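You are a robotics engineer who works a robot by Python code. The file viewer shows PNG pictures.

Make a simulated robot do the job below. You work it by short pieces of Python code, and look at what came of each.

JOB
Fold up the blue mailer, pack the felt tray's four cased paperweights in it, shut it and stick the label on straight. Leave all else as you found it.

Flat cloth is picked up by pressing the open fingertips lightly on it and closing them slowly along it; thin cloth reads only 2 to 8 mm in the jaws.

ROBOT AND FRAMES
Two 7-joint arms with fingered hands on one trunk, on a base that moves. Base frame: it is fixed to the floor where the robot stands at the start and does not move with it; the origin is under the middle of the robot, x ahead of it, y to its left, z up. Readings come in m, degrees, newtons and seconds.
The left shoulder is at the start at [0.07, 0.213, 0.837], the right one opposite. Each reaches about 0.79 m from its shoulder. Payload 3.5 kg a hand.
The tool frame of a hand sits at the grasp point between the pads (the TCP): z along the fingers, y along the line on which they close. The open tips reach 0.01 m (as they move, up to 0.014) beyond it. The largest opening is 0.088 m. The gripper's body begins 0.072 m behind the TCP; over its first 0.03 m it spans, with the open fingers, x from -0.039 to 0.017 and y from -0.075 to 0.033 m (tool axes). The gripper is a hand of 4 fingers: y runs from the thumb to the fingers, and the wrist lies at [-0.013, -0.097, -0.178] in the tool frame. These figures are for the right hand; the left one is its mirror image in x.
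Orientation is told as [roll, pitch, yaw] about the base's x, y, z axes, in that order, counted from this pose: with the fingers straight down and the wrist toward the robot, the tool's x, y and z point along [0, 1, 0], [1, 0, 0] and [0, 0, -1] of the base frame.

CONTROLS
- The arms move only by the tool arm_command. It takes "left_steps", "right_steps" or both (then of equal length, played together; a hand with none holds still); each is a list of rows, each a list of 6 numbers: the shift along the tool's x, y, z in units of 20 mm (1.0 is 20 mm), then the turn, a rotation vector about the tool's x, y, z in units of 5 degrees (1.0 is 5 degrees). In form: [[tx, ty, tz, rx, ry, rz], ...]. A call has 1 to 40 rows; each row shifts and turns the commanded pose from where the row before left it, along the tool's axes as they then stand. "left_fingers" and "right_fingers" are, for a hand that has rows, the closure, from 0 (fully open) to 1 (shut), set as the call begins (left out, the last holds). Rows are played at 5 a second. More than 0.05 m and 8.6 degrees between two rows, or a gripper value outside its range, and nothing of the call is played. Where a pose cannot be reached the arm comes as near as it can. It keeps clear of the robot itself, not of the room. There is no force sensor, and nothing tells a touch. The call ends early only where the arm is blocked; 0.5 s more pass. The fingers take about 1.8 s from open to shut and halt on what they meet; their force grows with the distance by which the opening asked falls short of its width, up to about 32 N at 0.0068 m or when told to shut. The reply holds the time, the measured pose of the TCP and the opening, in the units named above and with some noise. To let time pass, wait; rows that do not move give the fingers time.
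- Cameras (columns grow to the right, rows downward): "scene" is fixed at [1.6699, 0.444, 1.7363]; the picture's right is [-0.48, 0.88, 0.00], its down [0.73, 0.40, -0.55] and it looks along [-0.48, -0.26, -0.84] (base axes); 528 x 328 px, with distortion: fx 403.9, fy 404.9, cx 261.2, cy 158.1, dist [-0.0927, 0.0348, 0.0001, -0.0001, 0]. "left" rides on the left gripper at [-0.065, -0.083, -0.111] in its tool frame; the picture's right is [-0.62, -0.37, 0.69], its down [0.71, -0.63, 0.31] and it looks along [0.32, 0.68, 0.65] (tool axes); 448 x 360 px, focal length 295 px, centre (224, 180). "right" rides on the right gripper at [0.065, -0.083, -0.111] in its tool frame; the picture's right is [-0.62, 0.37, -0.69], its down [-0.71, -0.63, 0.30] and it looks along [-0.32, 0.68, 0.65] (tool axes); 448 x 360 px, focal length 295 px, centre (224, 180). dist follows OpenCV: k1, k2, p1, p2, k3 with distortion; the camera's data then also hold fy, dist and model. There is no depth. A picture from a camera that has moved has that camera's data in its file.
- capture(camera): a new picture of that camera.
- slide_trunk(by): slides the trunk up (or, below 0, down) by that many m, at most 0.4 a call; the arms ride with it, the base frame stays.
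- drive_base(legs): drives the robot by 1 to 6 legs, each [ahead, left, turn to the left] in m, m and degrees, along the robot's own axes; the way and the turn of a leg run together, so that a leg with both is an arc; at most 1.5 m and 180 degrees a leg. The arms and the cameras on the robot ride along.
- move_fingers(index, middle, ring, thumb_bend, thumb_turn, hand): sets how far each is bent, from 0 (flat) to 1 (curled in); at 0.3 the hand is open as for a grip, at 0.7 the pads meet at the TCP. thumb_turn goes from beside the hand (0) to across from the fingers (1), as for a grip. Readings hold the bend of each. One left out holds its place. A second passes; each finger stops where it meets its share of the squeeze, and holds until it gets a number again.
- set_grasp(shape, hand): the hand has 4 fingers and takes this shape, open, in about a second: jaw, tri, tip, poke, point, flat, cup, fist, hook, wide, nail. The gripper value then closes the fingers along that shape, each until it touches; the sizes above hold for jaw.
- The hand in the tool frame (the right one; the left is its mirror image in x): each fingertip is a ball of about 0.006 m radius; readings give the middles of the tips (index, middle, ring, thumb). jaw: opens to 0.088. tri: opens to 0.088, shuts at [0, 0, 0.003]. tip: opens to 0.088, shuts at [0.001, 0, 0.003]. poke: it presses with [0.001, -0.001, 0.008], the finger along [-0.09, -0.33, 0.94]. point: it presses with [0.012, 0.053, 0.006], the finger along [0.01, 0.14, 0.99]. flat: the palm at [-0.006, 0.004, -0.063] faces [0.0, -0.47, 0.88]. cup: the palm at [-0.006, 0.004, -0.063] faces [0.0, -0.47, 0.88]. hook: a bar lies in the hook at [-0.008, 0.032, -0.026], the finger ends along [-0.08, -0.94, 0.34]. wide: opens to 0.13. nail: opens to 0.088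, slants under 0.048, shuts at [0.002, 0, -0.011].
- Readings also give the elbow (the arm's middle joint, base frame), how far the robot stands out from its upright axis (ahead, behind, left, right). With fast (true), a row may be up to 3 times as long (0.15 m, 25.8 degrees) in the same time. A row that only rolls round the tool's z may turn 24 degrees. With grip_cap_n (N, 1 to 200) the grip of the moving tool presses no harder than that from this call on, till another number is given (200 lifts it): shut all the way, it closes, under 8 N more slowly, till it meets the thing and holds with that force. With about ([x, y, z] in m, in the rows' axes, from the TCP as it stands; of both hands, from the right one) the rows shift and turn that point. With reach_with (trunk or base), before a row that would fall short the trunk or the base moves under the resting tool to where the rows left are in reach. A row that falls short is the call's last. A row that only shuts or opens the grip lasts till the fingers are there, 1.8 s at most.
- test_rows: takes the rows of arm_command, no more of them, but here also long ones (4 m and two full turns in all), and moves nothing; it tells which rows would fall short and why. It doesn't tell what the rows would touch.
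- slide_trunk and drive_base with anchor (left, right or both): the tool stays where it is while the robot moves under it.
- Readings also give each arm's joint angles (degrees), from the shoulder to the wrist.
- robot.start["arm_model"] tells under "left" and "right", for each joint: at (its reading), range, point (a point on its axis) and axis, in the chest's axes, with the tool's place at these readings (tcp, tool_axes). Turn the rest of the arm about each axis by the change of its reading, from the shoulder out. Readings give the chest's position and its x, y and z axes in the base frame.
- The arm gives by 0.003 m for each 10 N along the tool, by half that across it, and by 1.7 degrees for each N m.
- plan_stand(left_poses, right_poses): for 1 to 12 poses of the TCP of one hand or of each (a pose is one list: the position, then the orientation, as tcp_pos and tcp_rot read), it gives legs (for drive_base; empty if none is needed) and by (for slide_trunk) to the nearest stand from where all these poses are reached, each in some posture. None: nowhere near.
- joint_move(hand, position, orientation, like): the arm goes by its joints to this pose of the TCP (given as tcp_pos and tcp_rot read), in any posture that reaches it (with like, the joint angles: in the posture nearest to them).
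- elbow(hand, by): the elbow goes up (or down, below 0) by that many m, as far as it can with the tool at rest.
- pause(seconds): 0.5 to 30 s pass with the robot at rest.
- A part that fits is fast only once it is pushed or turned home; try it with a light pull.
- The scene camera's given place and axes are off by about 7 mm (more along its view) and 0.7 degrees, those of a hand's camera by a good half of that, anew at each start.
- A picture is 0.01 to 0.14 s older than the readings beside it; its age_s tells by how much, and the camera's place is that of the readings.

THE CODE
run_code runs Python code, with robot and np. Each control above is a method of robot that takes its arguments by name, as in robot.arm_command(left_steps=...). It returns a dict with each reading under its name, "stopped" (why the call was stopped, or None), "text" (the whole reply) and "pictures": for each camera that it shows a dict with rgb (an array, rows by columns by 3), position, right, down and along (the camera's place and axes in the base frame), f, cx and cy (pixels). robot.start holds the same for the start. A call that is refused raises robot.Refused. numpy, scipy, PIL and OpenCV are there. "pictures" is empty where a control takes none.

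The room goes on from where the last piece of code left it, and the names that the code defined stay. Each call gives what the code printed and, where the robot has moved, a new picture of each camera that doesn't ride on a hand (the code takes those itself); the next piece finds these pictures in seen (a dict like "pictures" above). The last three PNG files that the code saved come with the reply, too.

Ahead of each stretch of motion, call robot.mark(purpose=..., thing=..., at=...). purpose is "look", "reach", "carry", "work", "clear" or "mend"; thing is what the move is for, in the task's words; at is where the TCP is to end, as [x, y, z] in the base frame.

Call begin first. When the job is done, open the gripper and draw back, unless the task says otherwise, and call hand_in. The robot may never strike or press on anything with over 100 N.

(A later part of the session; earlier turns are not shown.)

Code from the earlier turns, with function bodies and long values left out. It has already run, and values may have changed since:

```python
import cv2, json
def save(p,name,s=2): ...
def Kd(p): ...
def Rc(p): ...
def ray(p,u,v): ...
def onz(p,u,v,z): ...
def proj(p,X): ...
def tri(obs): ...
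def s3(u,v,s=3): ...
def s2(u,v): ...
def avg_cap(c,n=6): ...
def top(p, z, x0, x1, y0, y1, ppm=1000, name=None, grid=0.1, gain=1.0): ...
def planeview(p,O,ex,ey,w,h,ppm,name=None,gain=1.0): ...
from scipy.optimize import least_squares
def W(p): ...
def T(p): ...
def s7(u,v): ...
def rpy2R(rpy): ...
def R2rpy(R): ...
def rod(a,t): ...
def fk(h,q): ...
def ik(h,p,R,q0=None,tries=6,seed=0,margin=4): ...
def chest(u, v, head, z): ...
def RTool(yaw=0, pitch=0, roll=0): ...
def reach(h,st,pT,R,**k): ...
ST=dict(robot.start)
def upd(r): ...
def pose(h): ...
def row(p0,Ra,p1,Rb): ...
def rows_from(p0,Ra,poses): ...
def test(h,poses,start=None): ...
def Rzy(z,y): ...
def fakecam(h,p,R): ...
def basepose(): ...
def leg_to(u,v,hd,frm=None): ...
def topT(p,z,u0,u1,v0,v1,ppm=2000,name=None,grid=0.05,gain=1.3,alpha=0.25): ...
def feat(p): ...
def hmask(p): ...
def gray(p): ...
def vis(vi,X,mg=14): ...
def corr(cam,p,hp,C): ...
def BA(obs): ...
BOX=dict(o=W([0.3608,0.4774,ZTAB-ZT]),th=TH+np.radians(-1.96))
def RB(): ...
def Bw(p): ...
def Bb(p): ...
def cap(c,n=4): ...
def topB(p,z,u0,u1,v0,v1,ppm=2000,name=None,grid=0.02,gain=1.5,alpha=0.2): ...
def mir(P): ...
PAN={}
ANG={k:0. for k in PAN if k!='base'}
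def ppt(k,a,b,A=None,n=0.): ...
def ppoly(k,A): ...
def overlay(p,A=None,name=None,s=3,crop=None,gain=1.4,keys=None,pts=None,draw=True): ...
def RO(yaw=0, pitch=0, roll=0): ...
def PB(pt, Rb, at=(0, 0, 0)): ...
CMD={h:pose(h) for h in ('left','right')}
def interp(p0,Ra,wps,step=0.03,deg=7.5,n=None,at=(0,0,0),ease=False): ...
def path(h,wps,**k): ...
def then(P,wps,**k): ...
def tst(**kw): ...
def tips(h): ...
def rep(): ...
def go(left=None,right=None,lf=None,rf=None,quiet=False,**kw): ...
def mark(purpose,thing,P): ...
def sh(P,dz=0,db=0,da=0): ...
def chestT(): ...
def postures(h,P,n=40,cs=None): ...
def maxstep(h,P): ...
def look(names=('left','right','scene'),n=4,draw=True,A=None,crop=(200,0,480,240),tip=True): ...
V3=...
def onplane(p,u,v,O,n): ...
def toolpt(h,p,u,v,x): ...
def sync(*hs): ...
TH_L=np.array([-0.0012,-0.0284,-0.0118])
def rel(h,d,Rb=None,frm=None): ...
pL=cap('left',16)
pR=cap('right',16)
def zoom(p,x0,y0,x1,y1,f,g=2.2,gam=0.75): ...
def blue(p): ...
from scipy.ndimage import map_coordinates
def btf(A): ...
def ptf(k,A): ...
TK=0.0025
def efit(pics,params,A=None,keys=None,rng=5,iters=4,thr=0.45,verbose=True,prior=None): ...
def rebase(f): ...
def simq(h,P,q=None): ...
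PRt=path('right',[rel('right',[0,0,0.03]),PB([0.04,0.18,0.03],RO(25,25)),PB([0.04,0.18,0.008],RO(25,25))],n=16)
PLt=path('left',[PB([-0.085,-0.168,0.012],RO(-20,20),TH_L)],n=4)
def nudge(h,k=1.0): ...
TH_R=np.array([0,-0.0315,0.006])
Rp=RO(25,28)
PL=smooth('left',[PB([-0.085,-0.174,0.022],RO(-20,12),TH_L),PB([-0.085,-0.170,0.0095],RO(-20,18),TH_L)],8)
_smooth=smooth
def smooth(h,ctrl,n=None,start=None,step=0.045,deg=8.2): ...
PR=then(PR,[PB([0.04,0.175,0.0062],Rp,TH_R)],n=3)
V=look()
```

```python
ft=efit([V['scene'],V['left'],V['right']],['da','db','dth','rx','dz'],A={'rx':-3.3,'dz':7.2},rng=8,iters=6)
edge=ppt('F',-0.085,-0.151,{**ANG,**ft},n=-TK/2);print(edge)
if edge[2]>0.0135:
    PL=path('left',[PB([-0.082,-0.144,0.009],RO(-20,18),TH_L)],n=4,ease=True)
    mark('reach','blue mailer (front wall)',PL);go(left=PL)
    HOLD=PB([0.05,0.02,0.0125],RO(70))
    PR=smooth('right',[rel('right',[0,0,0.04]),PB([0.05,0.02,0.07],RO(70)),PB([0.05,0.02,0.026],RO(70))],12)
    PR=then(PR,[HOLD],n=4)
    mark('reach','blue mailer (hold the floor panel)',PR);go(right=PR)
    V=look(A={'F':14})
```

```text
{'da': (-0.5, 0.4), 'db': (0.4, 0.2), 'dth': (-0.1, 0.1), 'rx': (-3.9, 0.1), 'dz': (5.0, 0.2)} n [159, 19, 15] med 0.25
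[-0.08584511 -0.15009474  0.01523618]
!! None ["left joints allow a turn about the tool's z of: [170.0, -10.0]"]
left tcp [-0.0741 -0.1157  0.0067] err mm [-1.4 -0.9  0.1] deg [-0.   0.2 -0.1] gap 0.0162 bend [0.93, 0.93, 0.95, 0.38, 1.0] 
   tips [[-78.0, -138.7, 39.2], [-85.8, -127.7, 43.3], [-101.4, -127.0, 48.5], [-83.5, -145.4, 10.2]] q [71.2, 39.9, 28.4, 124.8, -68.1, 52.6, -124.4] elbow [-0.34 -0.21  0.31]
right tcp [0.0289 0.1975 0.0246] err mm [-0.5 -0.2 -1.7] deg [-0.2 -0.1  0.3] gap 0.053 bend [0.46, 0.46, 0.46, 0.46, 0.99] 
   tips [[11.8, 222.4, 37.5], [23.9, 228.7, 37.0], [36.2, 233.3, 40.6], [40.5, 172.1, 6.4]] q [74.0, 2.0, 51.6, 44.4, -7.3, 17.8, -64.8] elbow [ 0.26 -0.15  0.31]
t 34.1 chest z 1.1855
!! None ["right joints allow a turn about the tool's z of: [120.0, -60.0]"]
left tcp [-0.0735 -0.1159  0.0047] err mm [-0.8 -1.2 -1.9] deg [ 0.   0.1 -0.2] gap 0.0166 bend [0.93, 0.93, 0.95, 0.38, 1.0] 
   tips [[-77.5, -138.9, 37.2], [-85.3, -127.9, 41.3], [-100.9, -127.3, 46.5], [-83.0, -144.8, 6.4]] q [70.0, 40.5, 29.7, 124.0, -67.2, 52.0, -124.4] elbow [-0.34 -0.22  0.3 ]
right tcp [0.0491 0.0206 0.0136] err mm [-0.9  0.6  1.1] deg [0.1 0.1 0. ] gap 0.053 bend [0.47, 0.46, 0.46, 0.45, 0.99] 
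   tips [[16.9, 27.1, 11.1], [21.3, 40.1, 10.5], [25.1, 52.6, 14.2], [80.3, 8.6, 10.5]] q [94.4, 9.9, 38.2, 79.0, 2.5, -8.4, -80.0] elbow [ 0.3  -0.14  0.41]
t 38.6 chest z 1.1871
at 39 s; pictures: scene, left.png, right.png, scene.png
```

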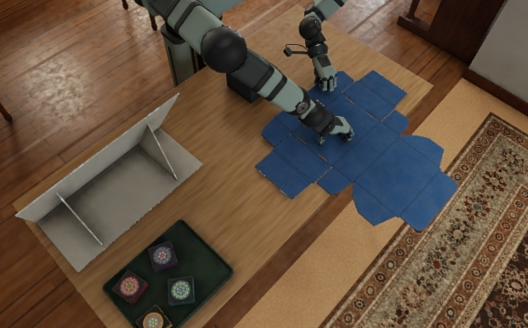

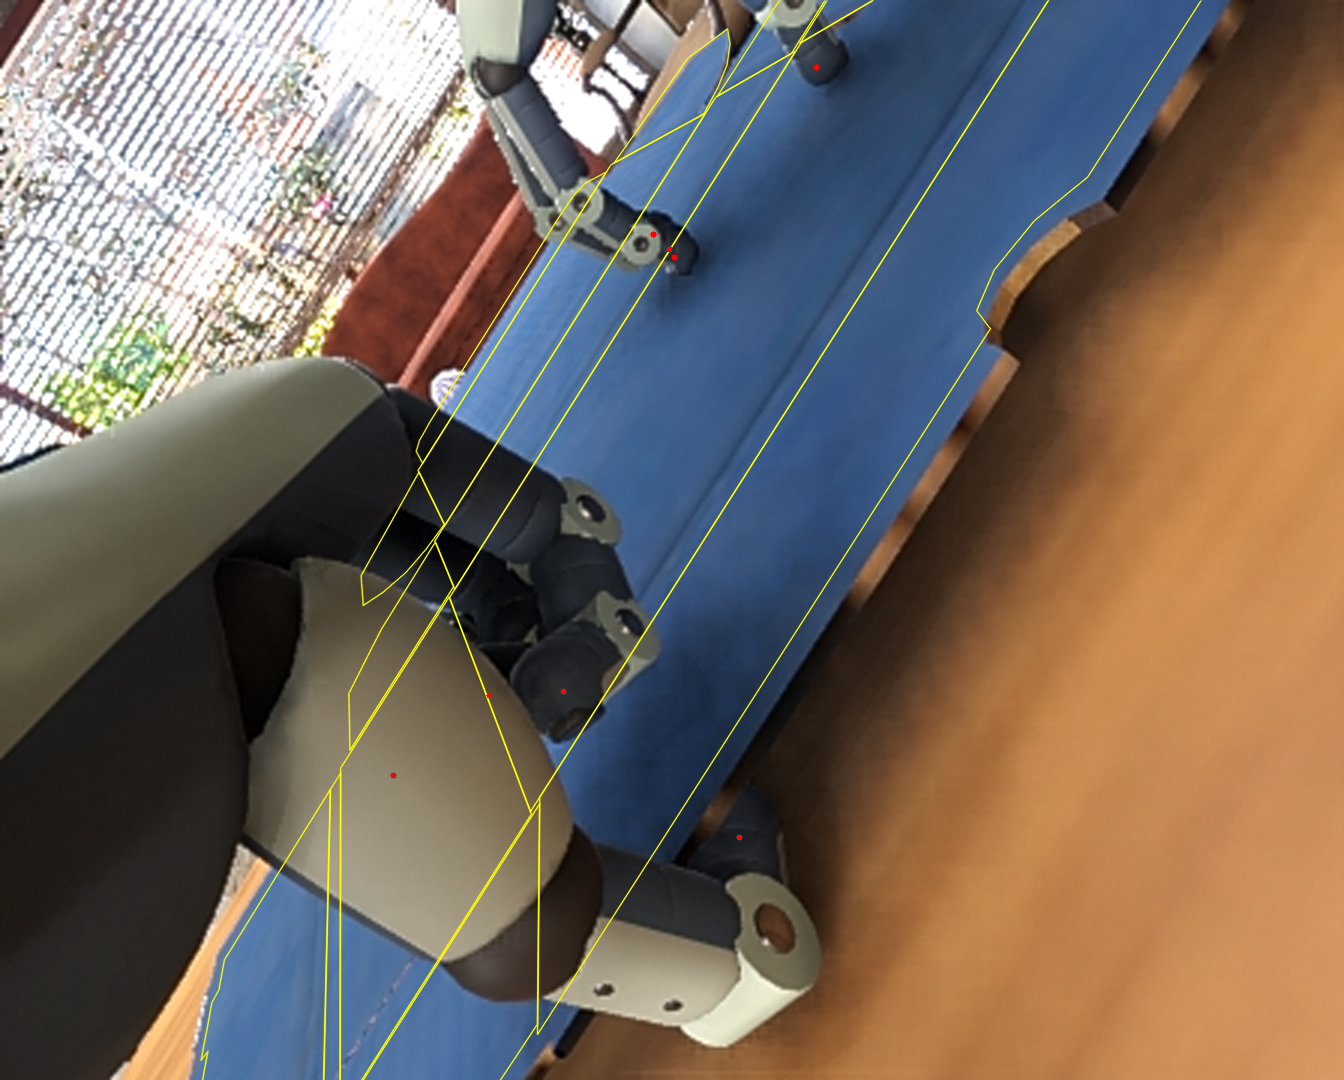

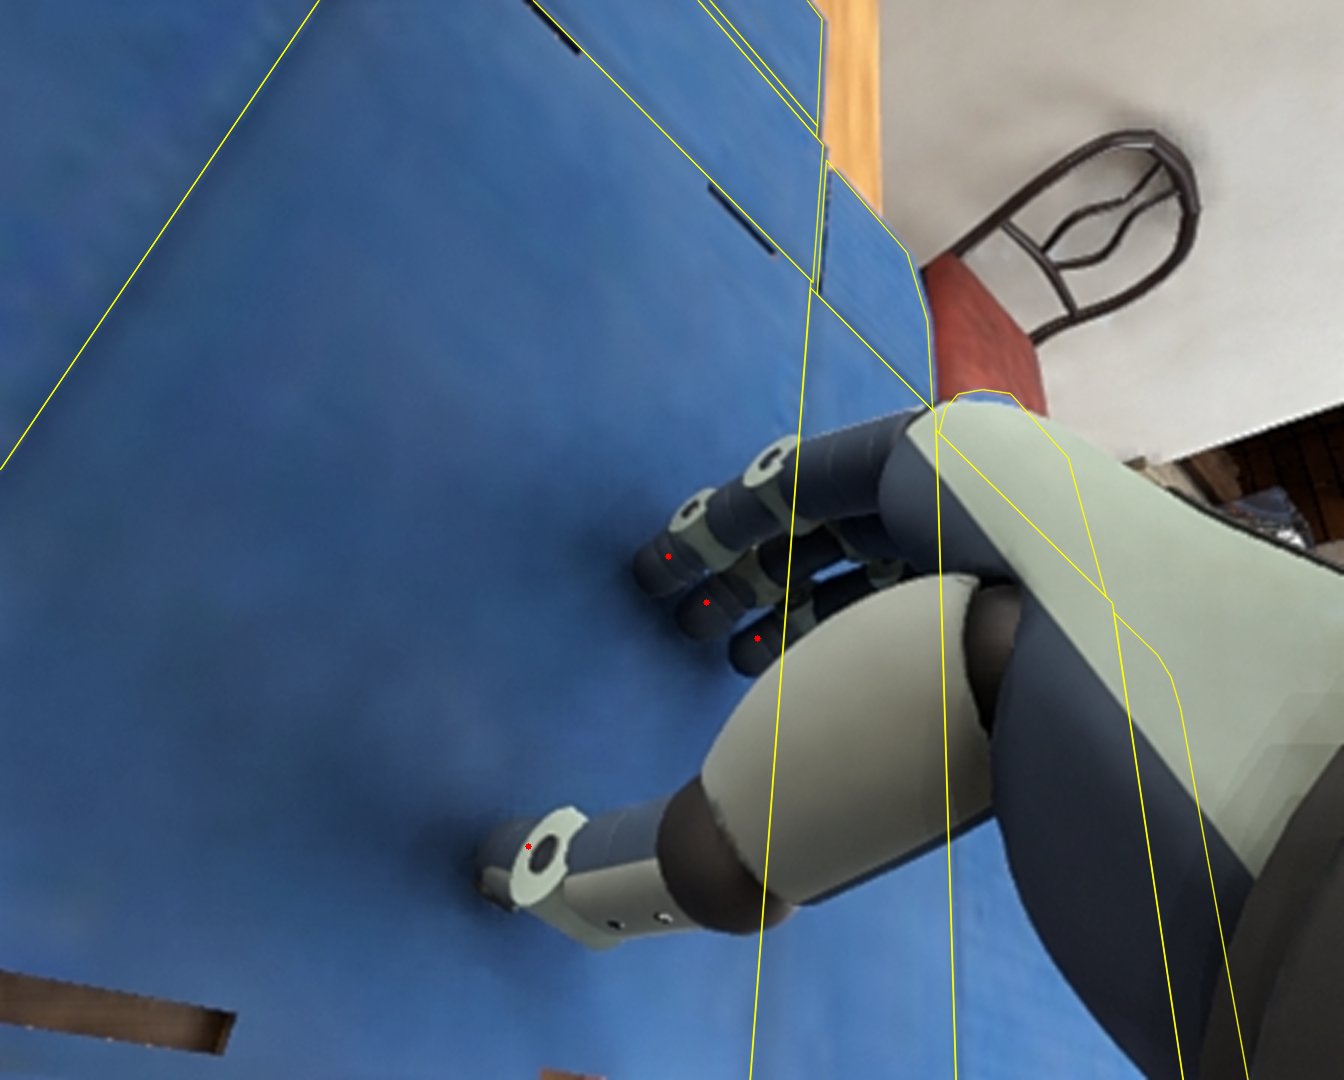

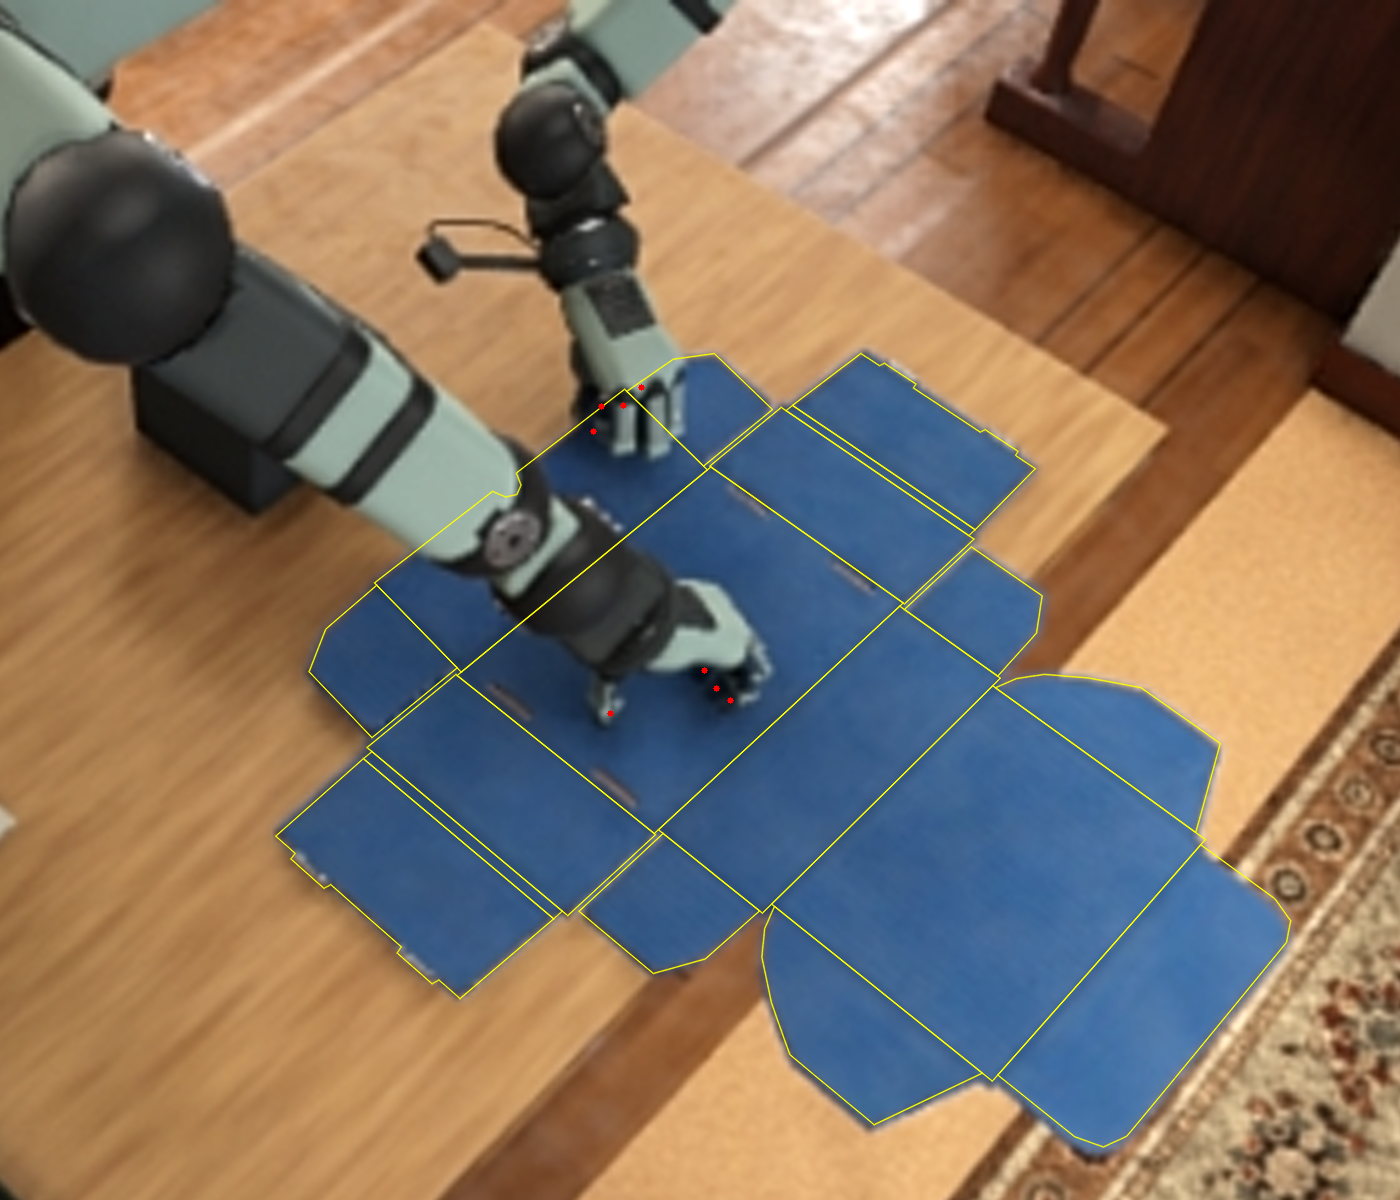

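```python
def Fpt(th,a=-0.082,r=0.064,off=0.0095):
    t=np.radians(th);return [a,-0.076-r*np.cos(t)-off*np.sin(t),0.00125+r*np.sin(t)-off*np.cos(t)]
def arcF(ths,**k): return [PB(Fpt(t,**k),RO(-20,18),TH_L) for t in ths]
PL=path('left',arcF(np.arange(22,116,4)),step=0.008)
PR=path('right',[rel('right',[0,0,-0.002])],n=2)
if tst(left=PL,right=PR):
    mark('work','blue mailer (front wall)',PL);go(left=PL,right=PR)
    Va=look(A={'F':114});efit([Va['scene']],['da','db','dth','F'],A={'F':114})
```

```text
every row is in reach
!! None ["left joints allow a turn about the tool's z of: [170.0, -20.0]", "right joints allow a turn about the tool's z of: [120.0, -60.0]"]
left tcp [-0.0739 -0.0302  0.0612] err mm [-1.3 -0.8  0.1] deg [ 0.2  0.1 -0.2] gap 0.0169 bend [0.93, 0.93, 0.95, 0.38, 1.0] 
   tips [[-77.9, -53.2, 93.6], [-85.7, -42.3, 97.7], [-101.3, -41.6, 103.0], [-84.3, -59.0, 62.6]] q [94.5, 42.4, 33.5, 122.2, -21.7, 51.1, -83.1] elbow [-0.35 -0.2   0.4 ]
right tcp [0.0505 0.0216 0.0139] err mm [0.5 1.6 3.4] deg [ 0.3 -0.   0. ] gap 0.0506 bend [0.49, 0.48, 0.46, 0.45, 1.0] 
   tips [[21.8, 26.3, 9.9], [25.4, 40.5, 11.5], [26.6, 53.6, 14.6], [80.2, 11.9, 11.4]] q [94.3, 9.9, 38.1, 78.7, 2.2, -8.4, -80.2] elbow [ 0.3  -0.14  0.4 ]
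t 42.1 chest z 1.1871
{'da': (-3.6, 1.1), 'db': (-16.9, 0.6), 'dth': (-1.1, 0.2), 'F': (159.6, 27.2)} n [81] med 0.8
at 42 s; pictures: scene, left.png, right.png, scene.png
```

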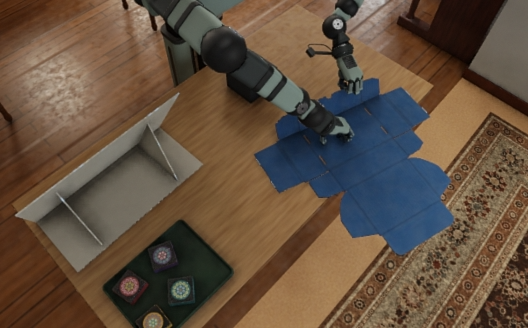

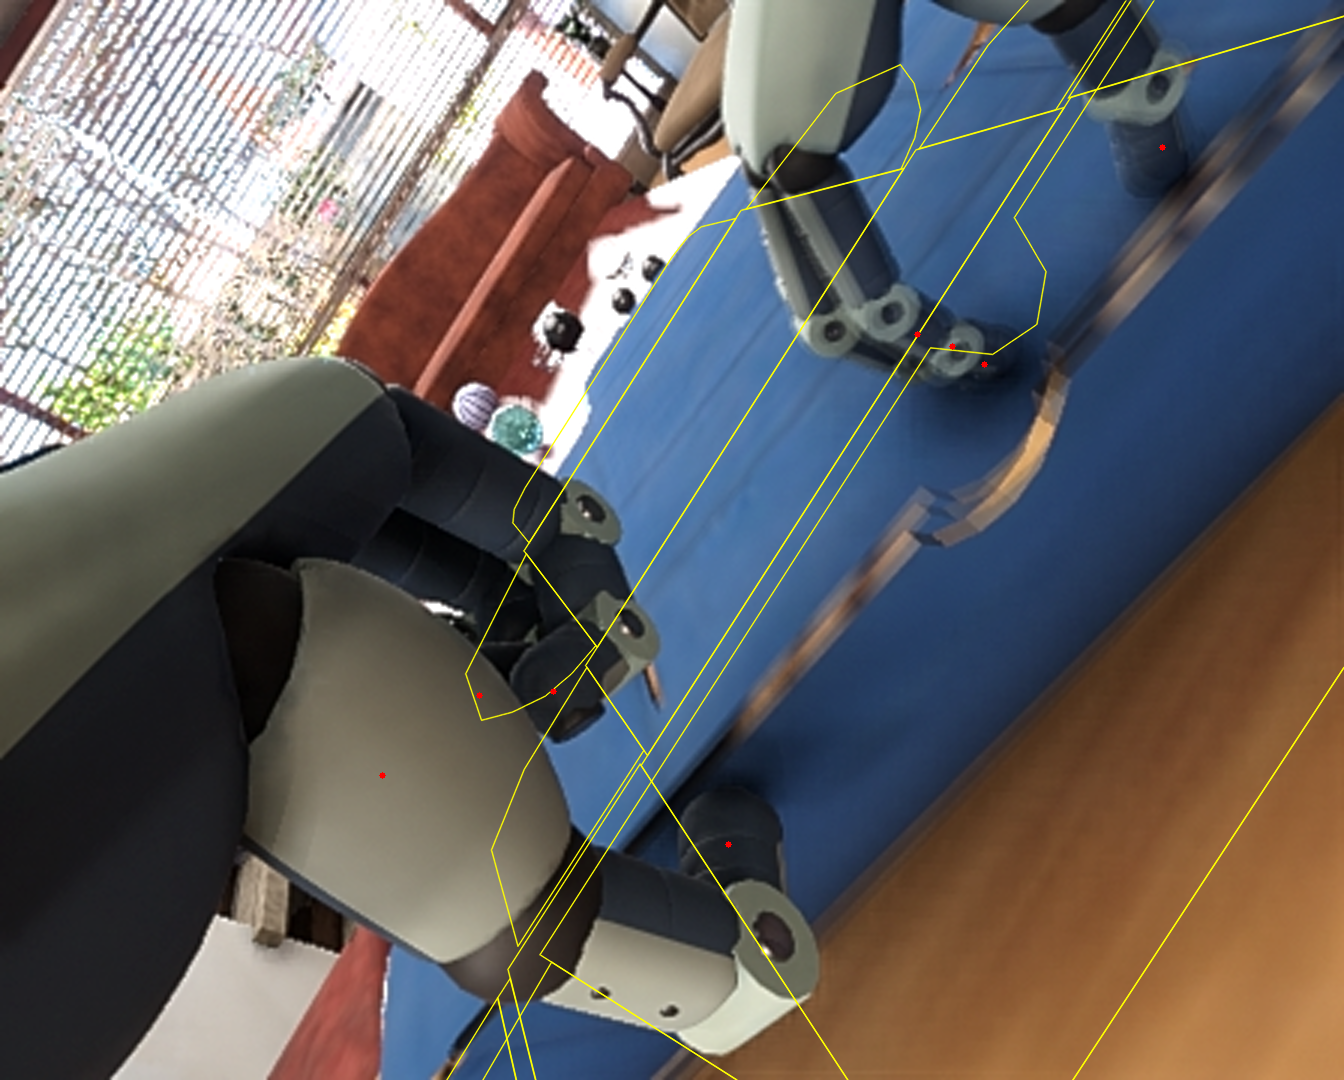

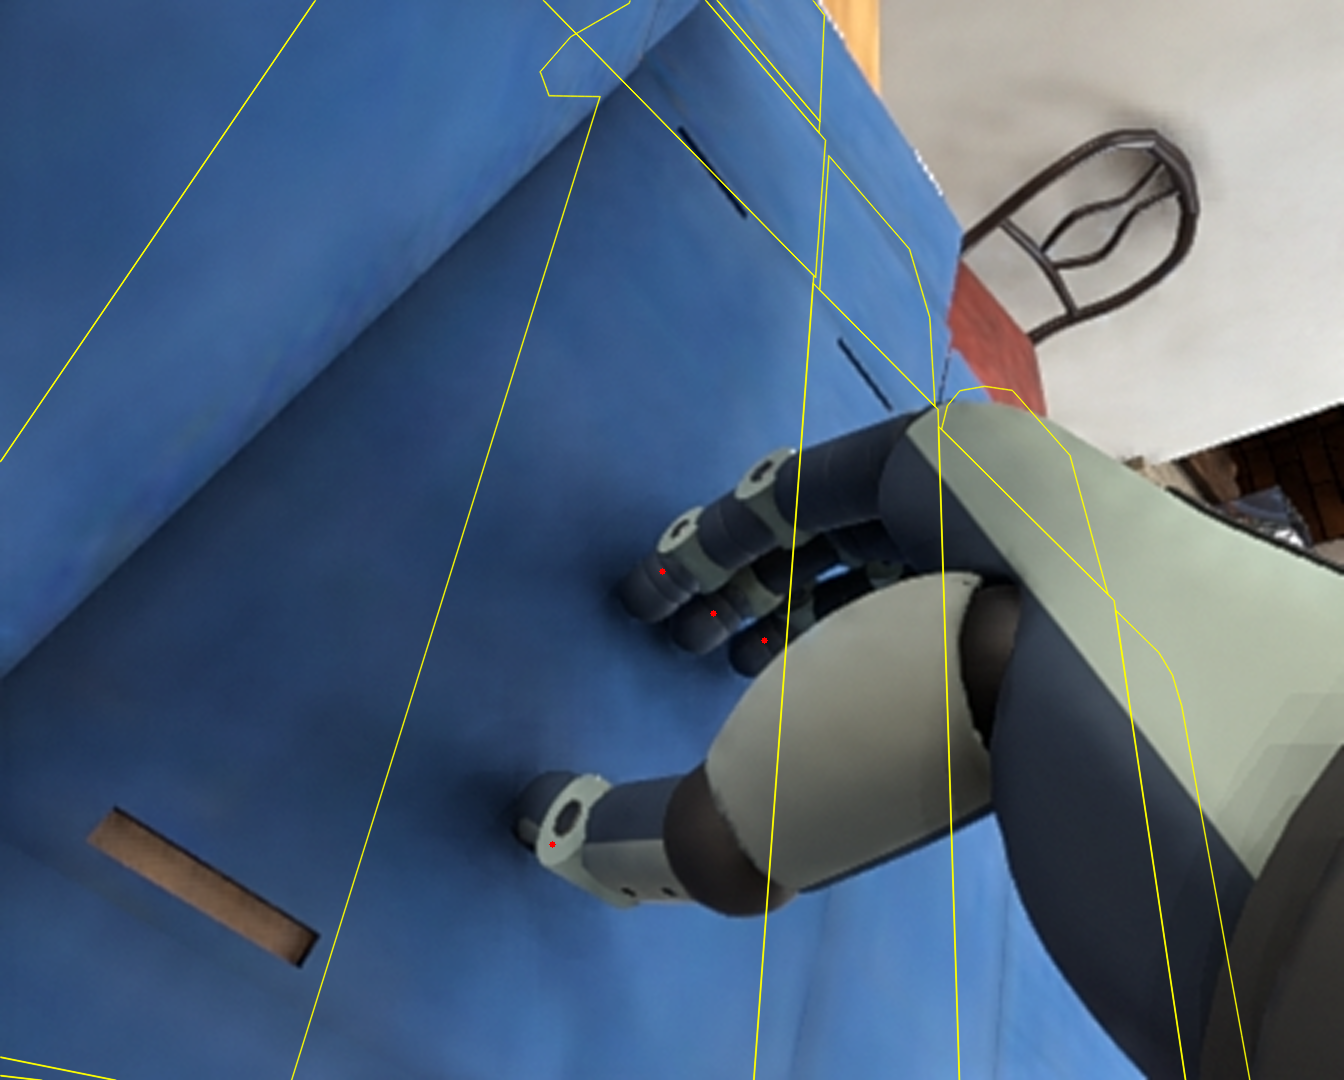

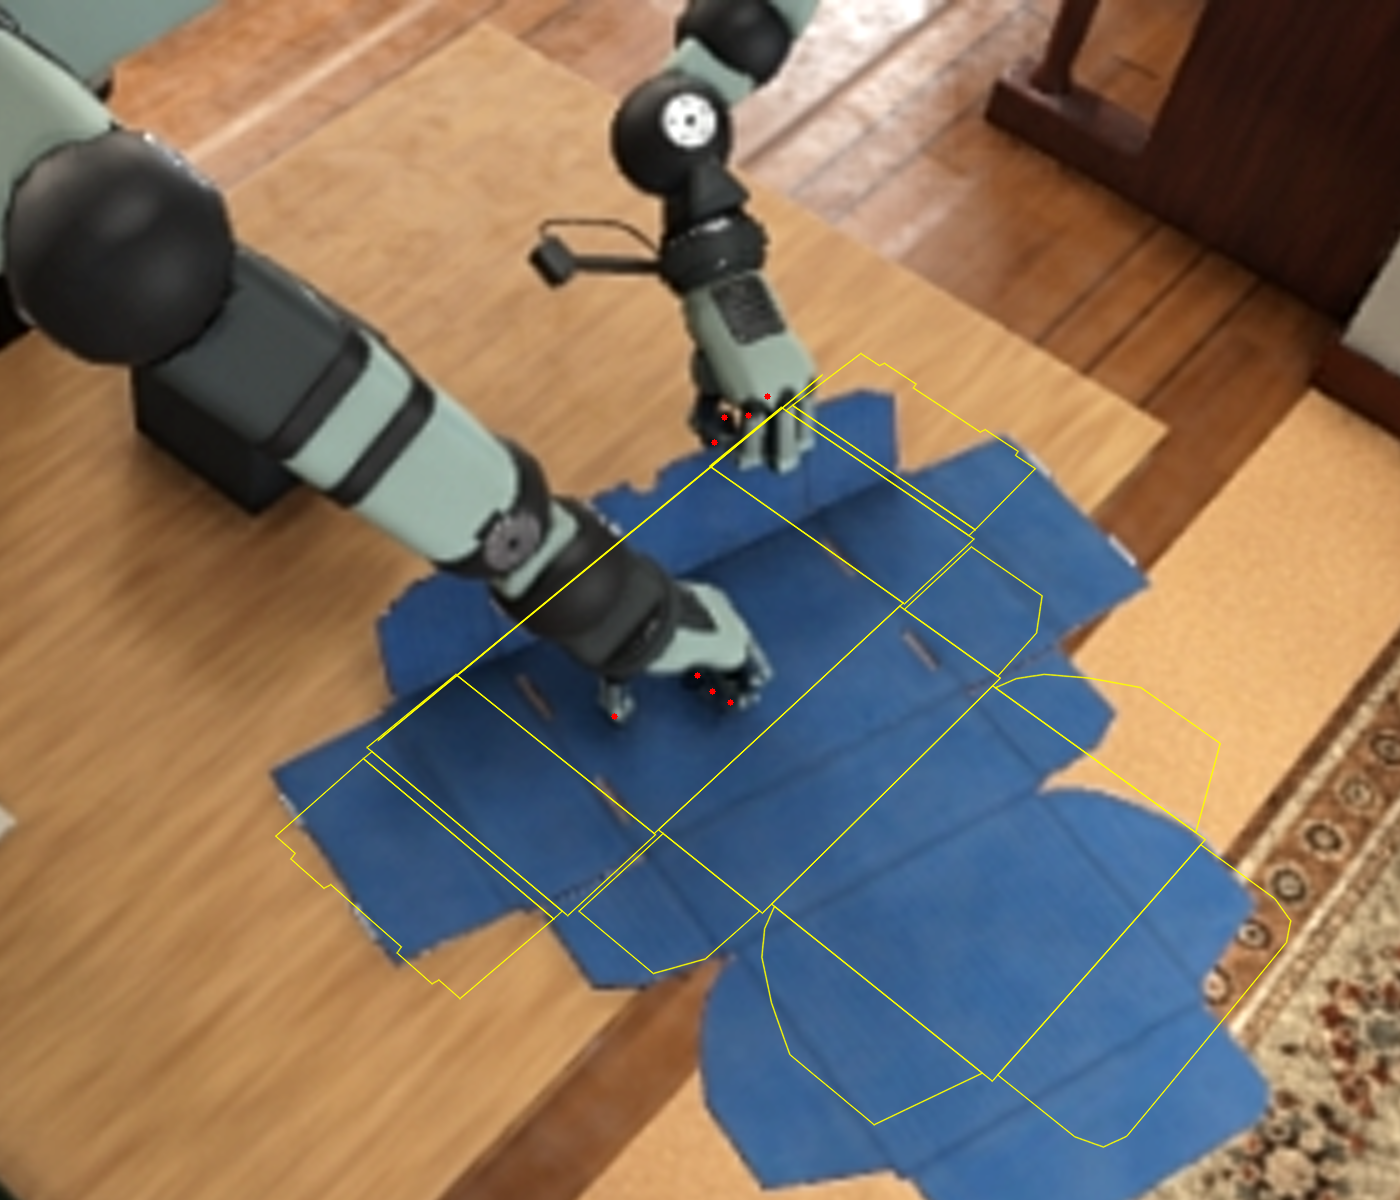

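```python
def s5(u,v,x0=200,y0=0): return (x0+(u+.5)/5-.5,y0+(v+.5)/5-.5)
def pfit(obs,params,A=None,verbose=True):
    A={**ANG,**(A or {})};x0=np.array([A.get(k,0.) for k in params],float)
    def res(x):
        AA={**A,**dict(zip(params,x))}
        return np.concatenate([proj(p,Bw(ppt(k,a,b,AA)))[0]-np.array(uv) for p,k,(a,b),uv in obs]+[(x-x0)/200])
    s=least_squares(res,x0,loss='soft_l1');f=dict(zip(params,s.x))
    if verbose: print({k:round(float(v),1) for k,v in f.items()},np.round(s.fun[:-len(params)],1).tolist())
    return f
sc=Va['scene']
f=pfit([(sc,'iR',(.2727,-.0705),s5(272,772)),(sc,'iR',(.2727,.0705),s5(397,965)),(sc,'iL',(-.2727,-.0705),s5(1008,433)),(sc,'iL',(-.2727,.0705),s5(1150,583)),(sc,'wR',(.172,.271),s5(765,1188)),(sc,'eFL',(-.187,-.133),s5(893,395)),(sc,'eFR',(.187,-.133),s5(378,622))],['da','db','dth','F'],{'F':70})
f=efit([sc,Va['left'],Va['right']],['da','db','dth','F','eFL','eFR','rx','dz','ry'],A=f,rng=3)
overlay(sc,f,'scene.png',5,(200,0,480,280));overlay(Va['left'],f,'left.png');overlay(Va['right'],f,'right.png')
def com(A):
    tot=0;m=np.zeros(3)
    for k in PAN:
        P=np.array(PAN[k][2]);x,y=P[:,0],P[:,1];cr=x*np.roll(y,-1)-np.roll(x,-1)*y;ar=cr.sum()/2
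        c=((x+np.roll(x,-1))*cr).sum()/6/ar,((y+np.roll(y,-1))*cr).sum()/6/ar
        m+=abs(ar)*ppt(k,*c,{**ANG,**A});tot+=abs(ar)
    return m/tot
print('com table coords',T(Bw(com(f))),'flat',T(Bw(com({}))))
```

```text
{'da': 0.3, 'db': 37.0, 'dth': -15.3, 'F': 64.0} [-0.2, -0.1, 0.0, -0.2, -0.7, 0.7, 0.1, 0.6, 0.6, -0.6, 0.1, 0.1, -0.1, -0.1]
{'da': (-1.6, 0.5), 'db': (36.6, 0.3), 'dth': (-15.4, 0.1), 'F': (64.4, 0.4), 'eFL': (-2.9, 1.2), 'eFR': (-1.3, 1.4), 'rx': (-0.6, 0.2), 'dz': (-3.0, 0.5), 'ry': (0.2, 0.1)} n [210, 10, 2] med 0.24
com table coords [0.38400552 0.59108051 0.00388682] flat [0.36300119 0.55528636 0.00325   ]
at 42 s; pictures: scene.png, left.png, right.png
```

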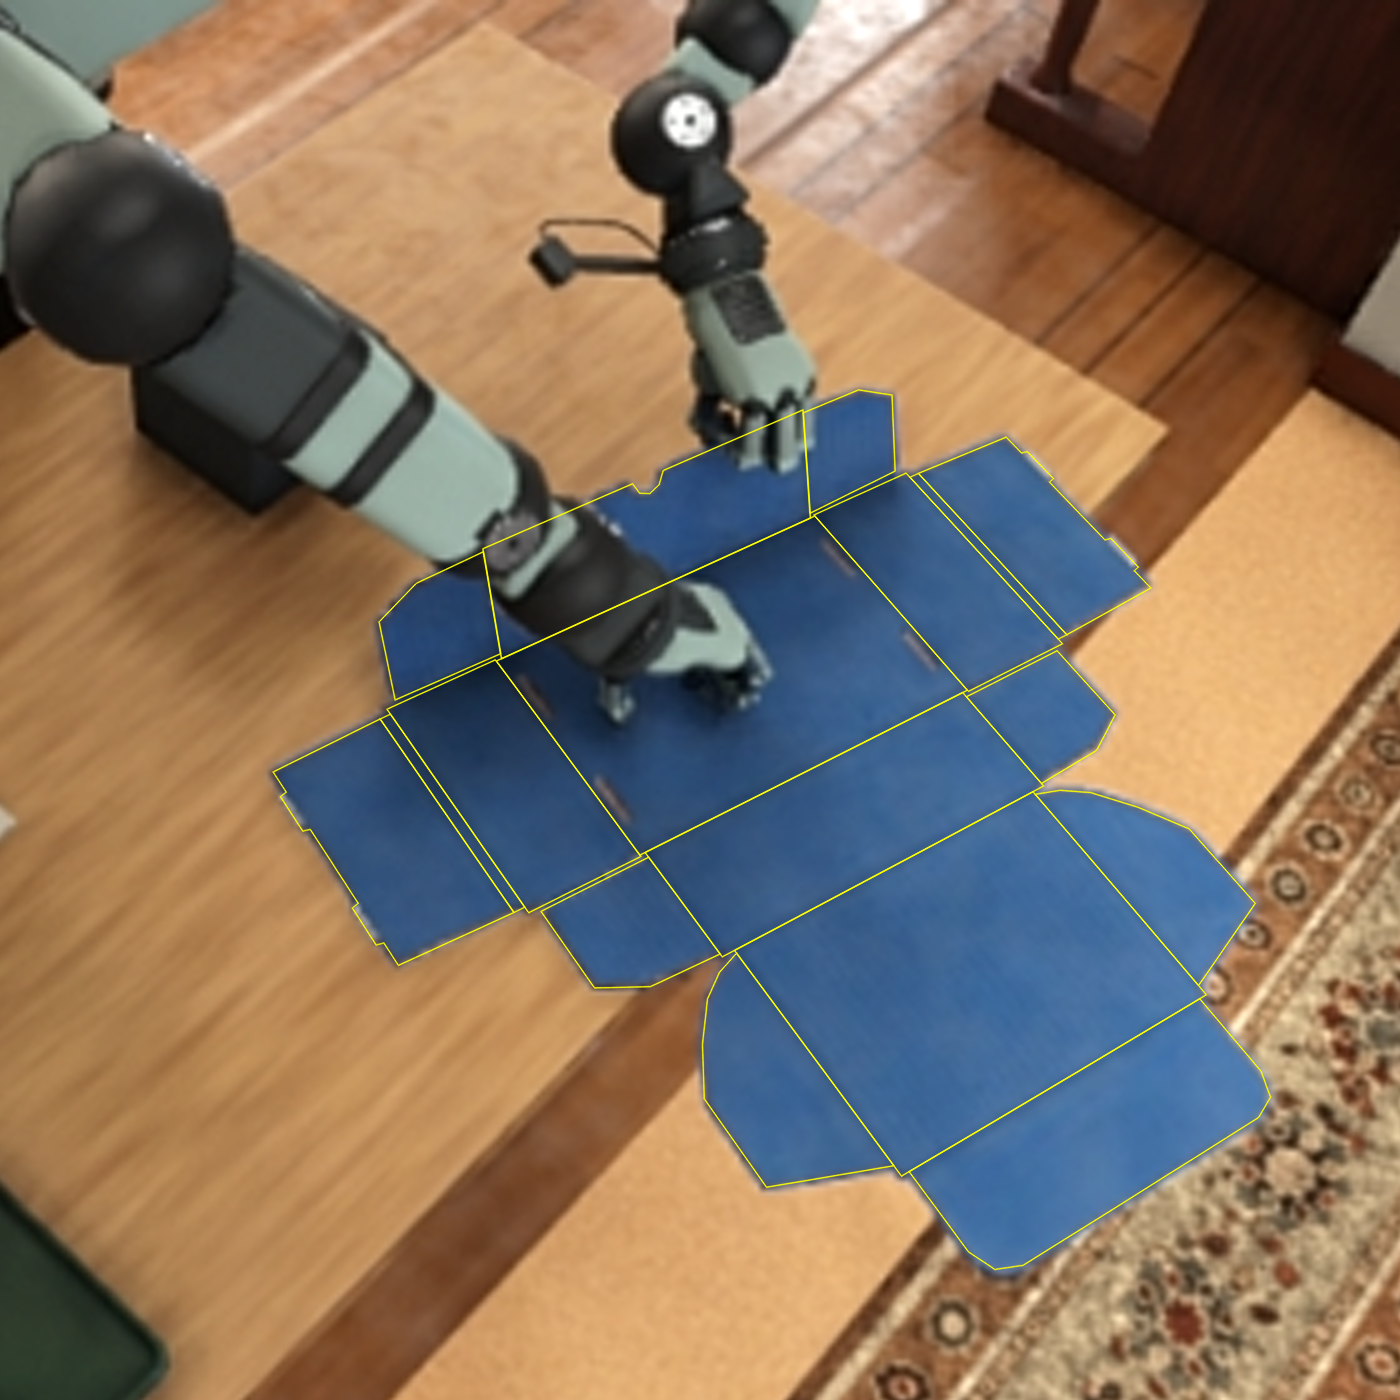

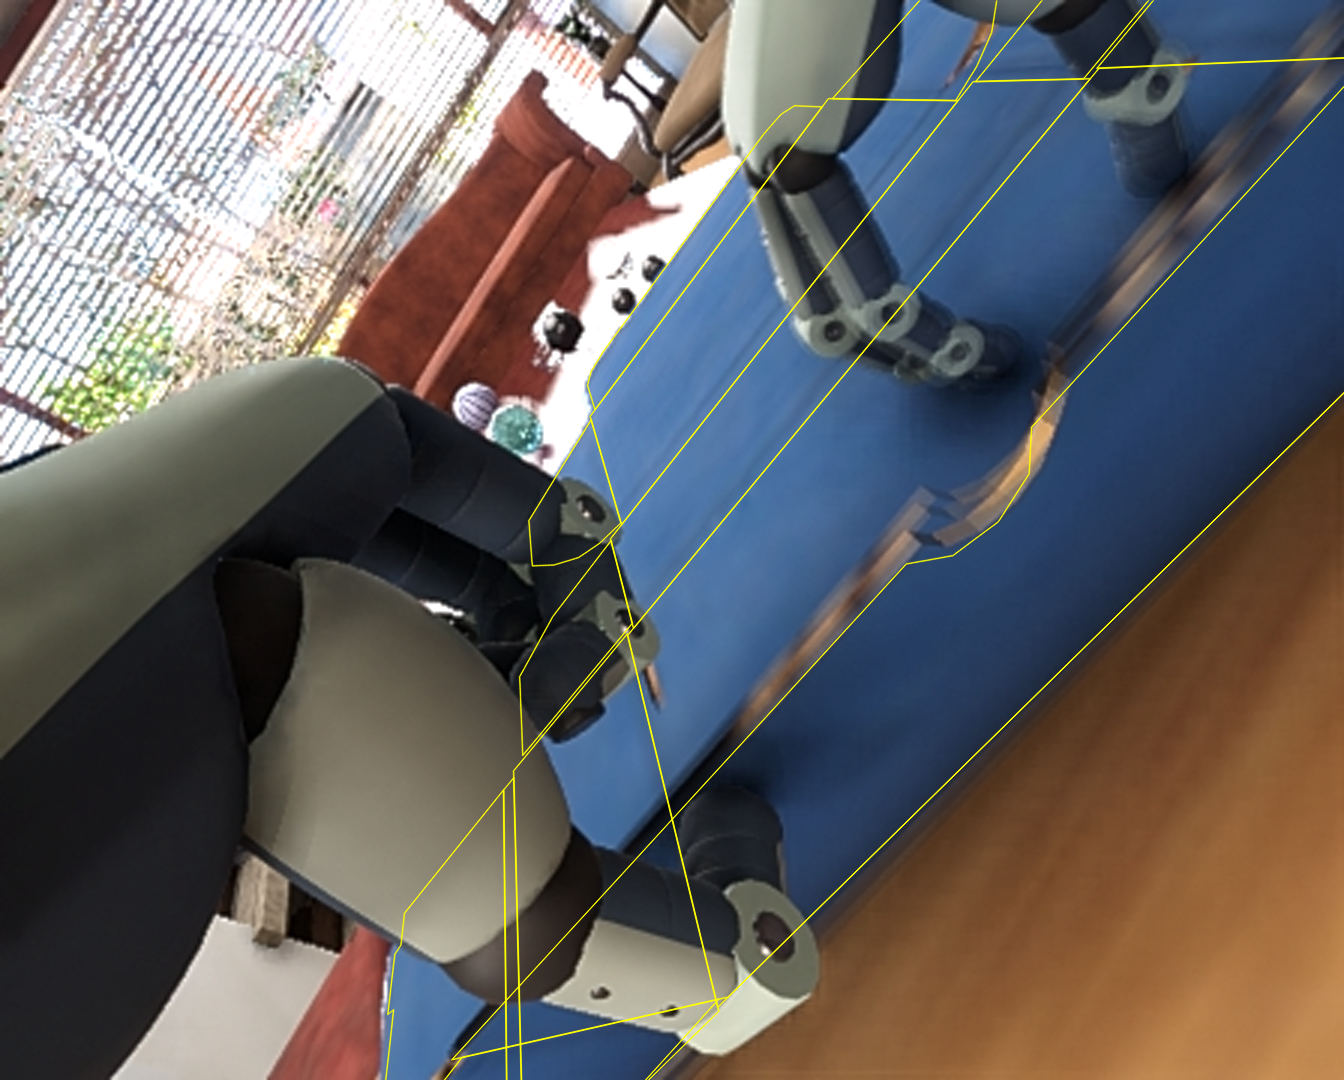

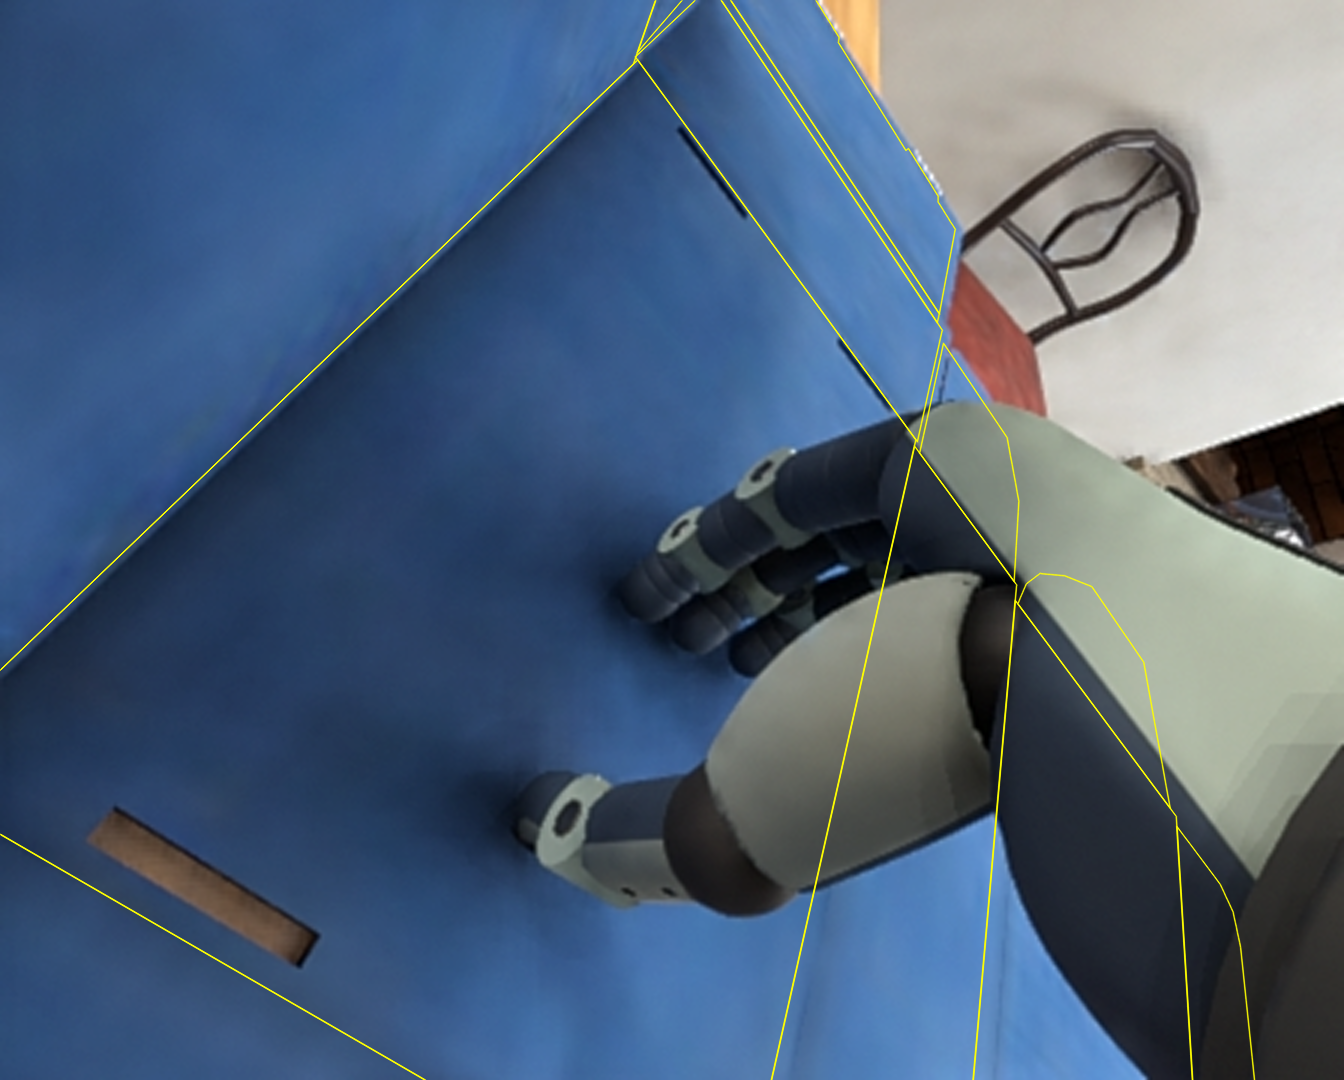

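```python
f=efit([sc],['da','db','dth','F'],A={'da':0,'db':37,'dth':-15.3,'F':64},rng=3);rebase(f);ANG['F']=f['F']
print(tips('left')[3],tips('right'))
a0=tips('left')[3][0];Rl=RB().T@CMD['left'][1]
PL=path('left',[PB(Fpt(t,a0),Rl,TH_L) for t in (58,50,42,34,26)],step=0.007)
mark('mend','blue mailer (it slipped)',PL);go(left=PL)
V=look();efit([V['scene']],['da','db','dth','F'],A={'F':40},rng=8)
```

```text
{'da': (0.8, 0.3), 'db': (37.1, 0.3), 'dth': (-15.5, 0.1), 'F': (65.5, 0.8)} n [215] med 0.26
[-0.05640019 -0.11540113  0.06264348] [[ 0.02310954 -0.00481678  0.0099217 ]
 [ 0.02275911  0.00974809  0.01150022]
 [ 0.02048227  0.02275211  0.01457295]
 [ 0.08322988 -0.00315784  0.01135082]]
!! None ["left joints allow a turn about the tool's z of: [170.0, -90.0]"]
left tcp [-0.0572 -0.1068  0.0188] err mm [-2.   0.2  0.5] deg [ 0.   0.2 -0.3] gap 0.016 bend [0.93, 0.93, 0.95, 0.38, 1.0] 
   tips [[-55.0, -130.0, 51.3], [-65.4, -121.5, 55.4], [-80.6, -125.0, 60.6], [-58.7, -137.2, 22.3]] q [84.7, 40.8, 30.1, 118.2, -38.4, 50.2, -95.1] elbow [-0.27 -0.32  0.36]
right tcp [ 0.0509 -0.0023  0.0124] err mm [-1.1  1.1  1.9] deg [ 0.1  0.5 -0.1] gap 0.0472 bend [0.48, 0.47, 0.46, 0.5, 1.0] 
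   tips [[20.4, -4.6, 8.8], [20.5, 9.3, 9.4], [19.4, 22.2, 13.2], [80.0, -3.7, 10.3]] q [93.9, 9.9, 38.1, 78.5, 1.9, -8.4, -80.3] elbow [ 0.34 -0.09  0.4 ]
t 44.9 chest z 1.1867
{'da': (0.0, 0.3), 'db': (2.4, 0.3), 'dth': (-1.1, 0.1), 'F': (29.8, 1.9)} n [217] med 0.25
at 45 s; pictures: scene, left.png, right.png, scene.png
```

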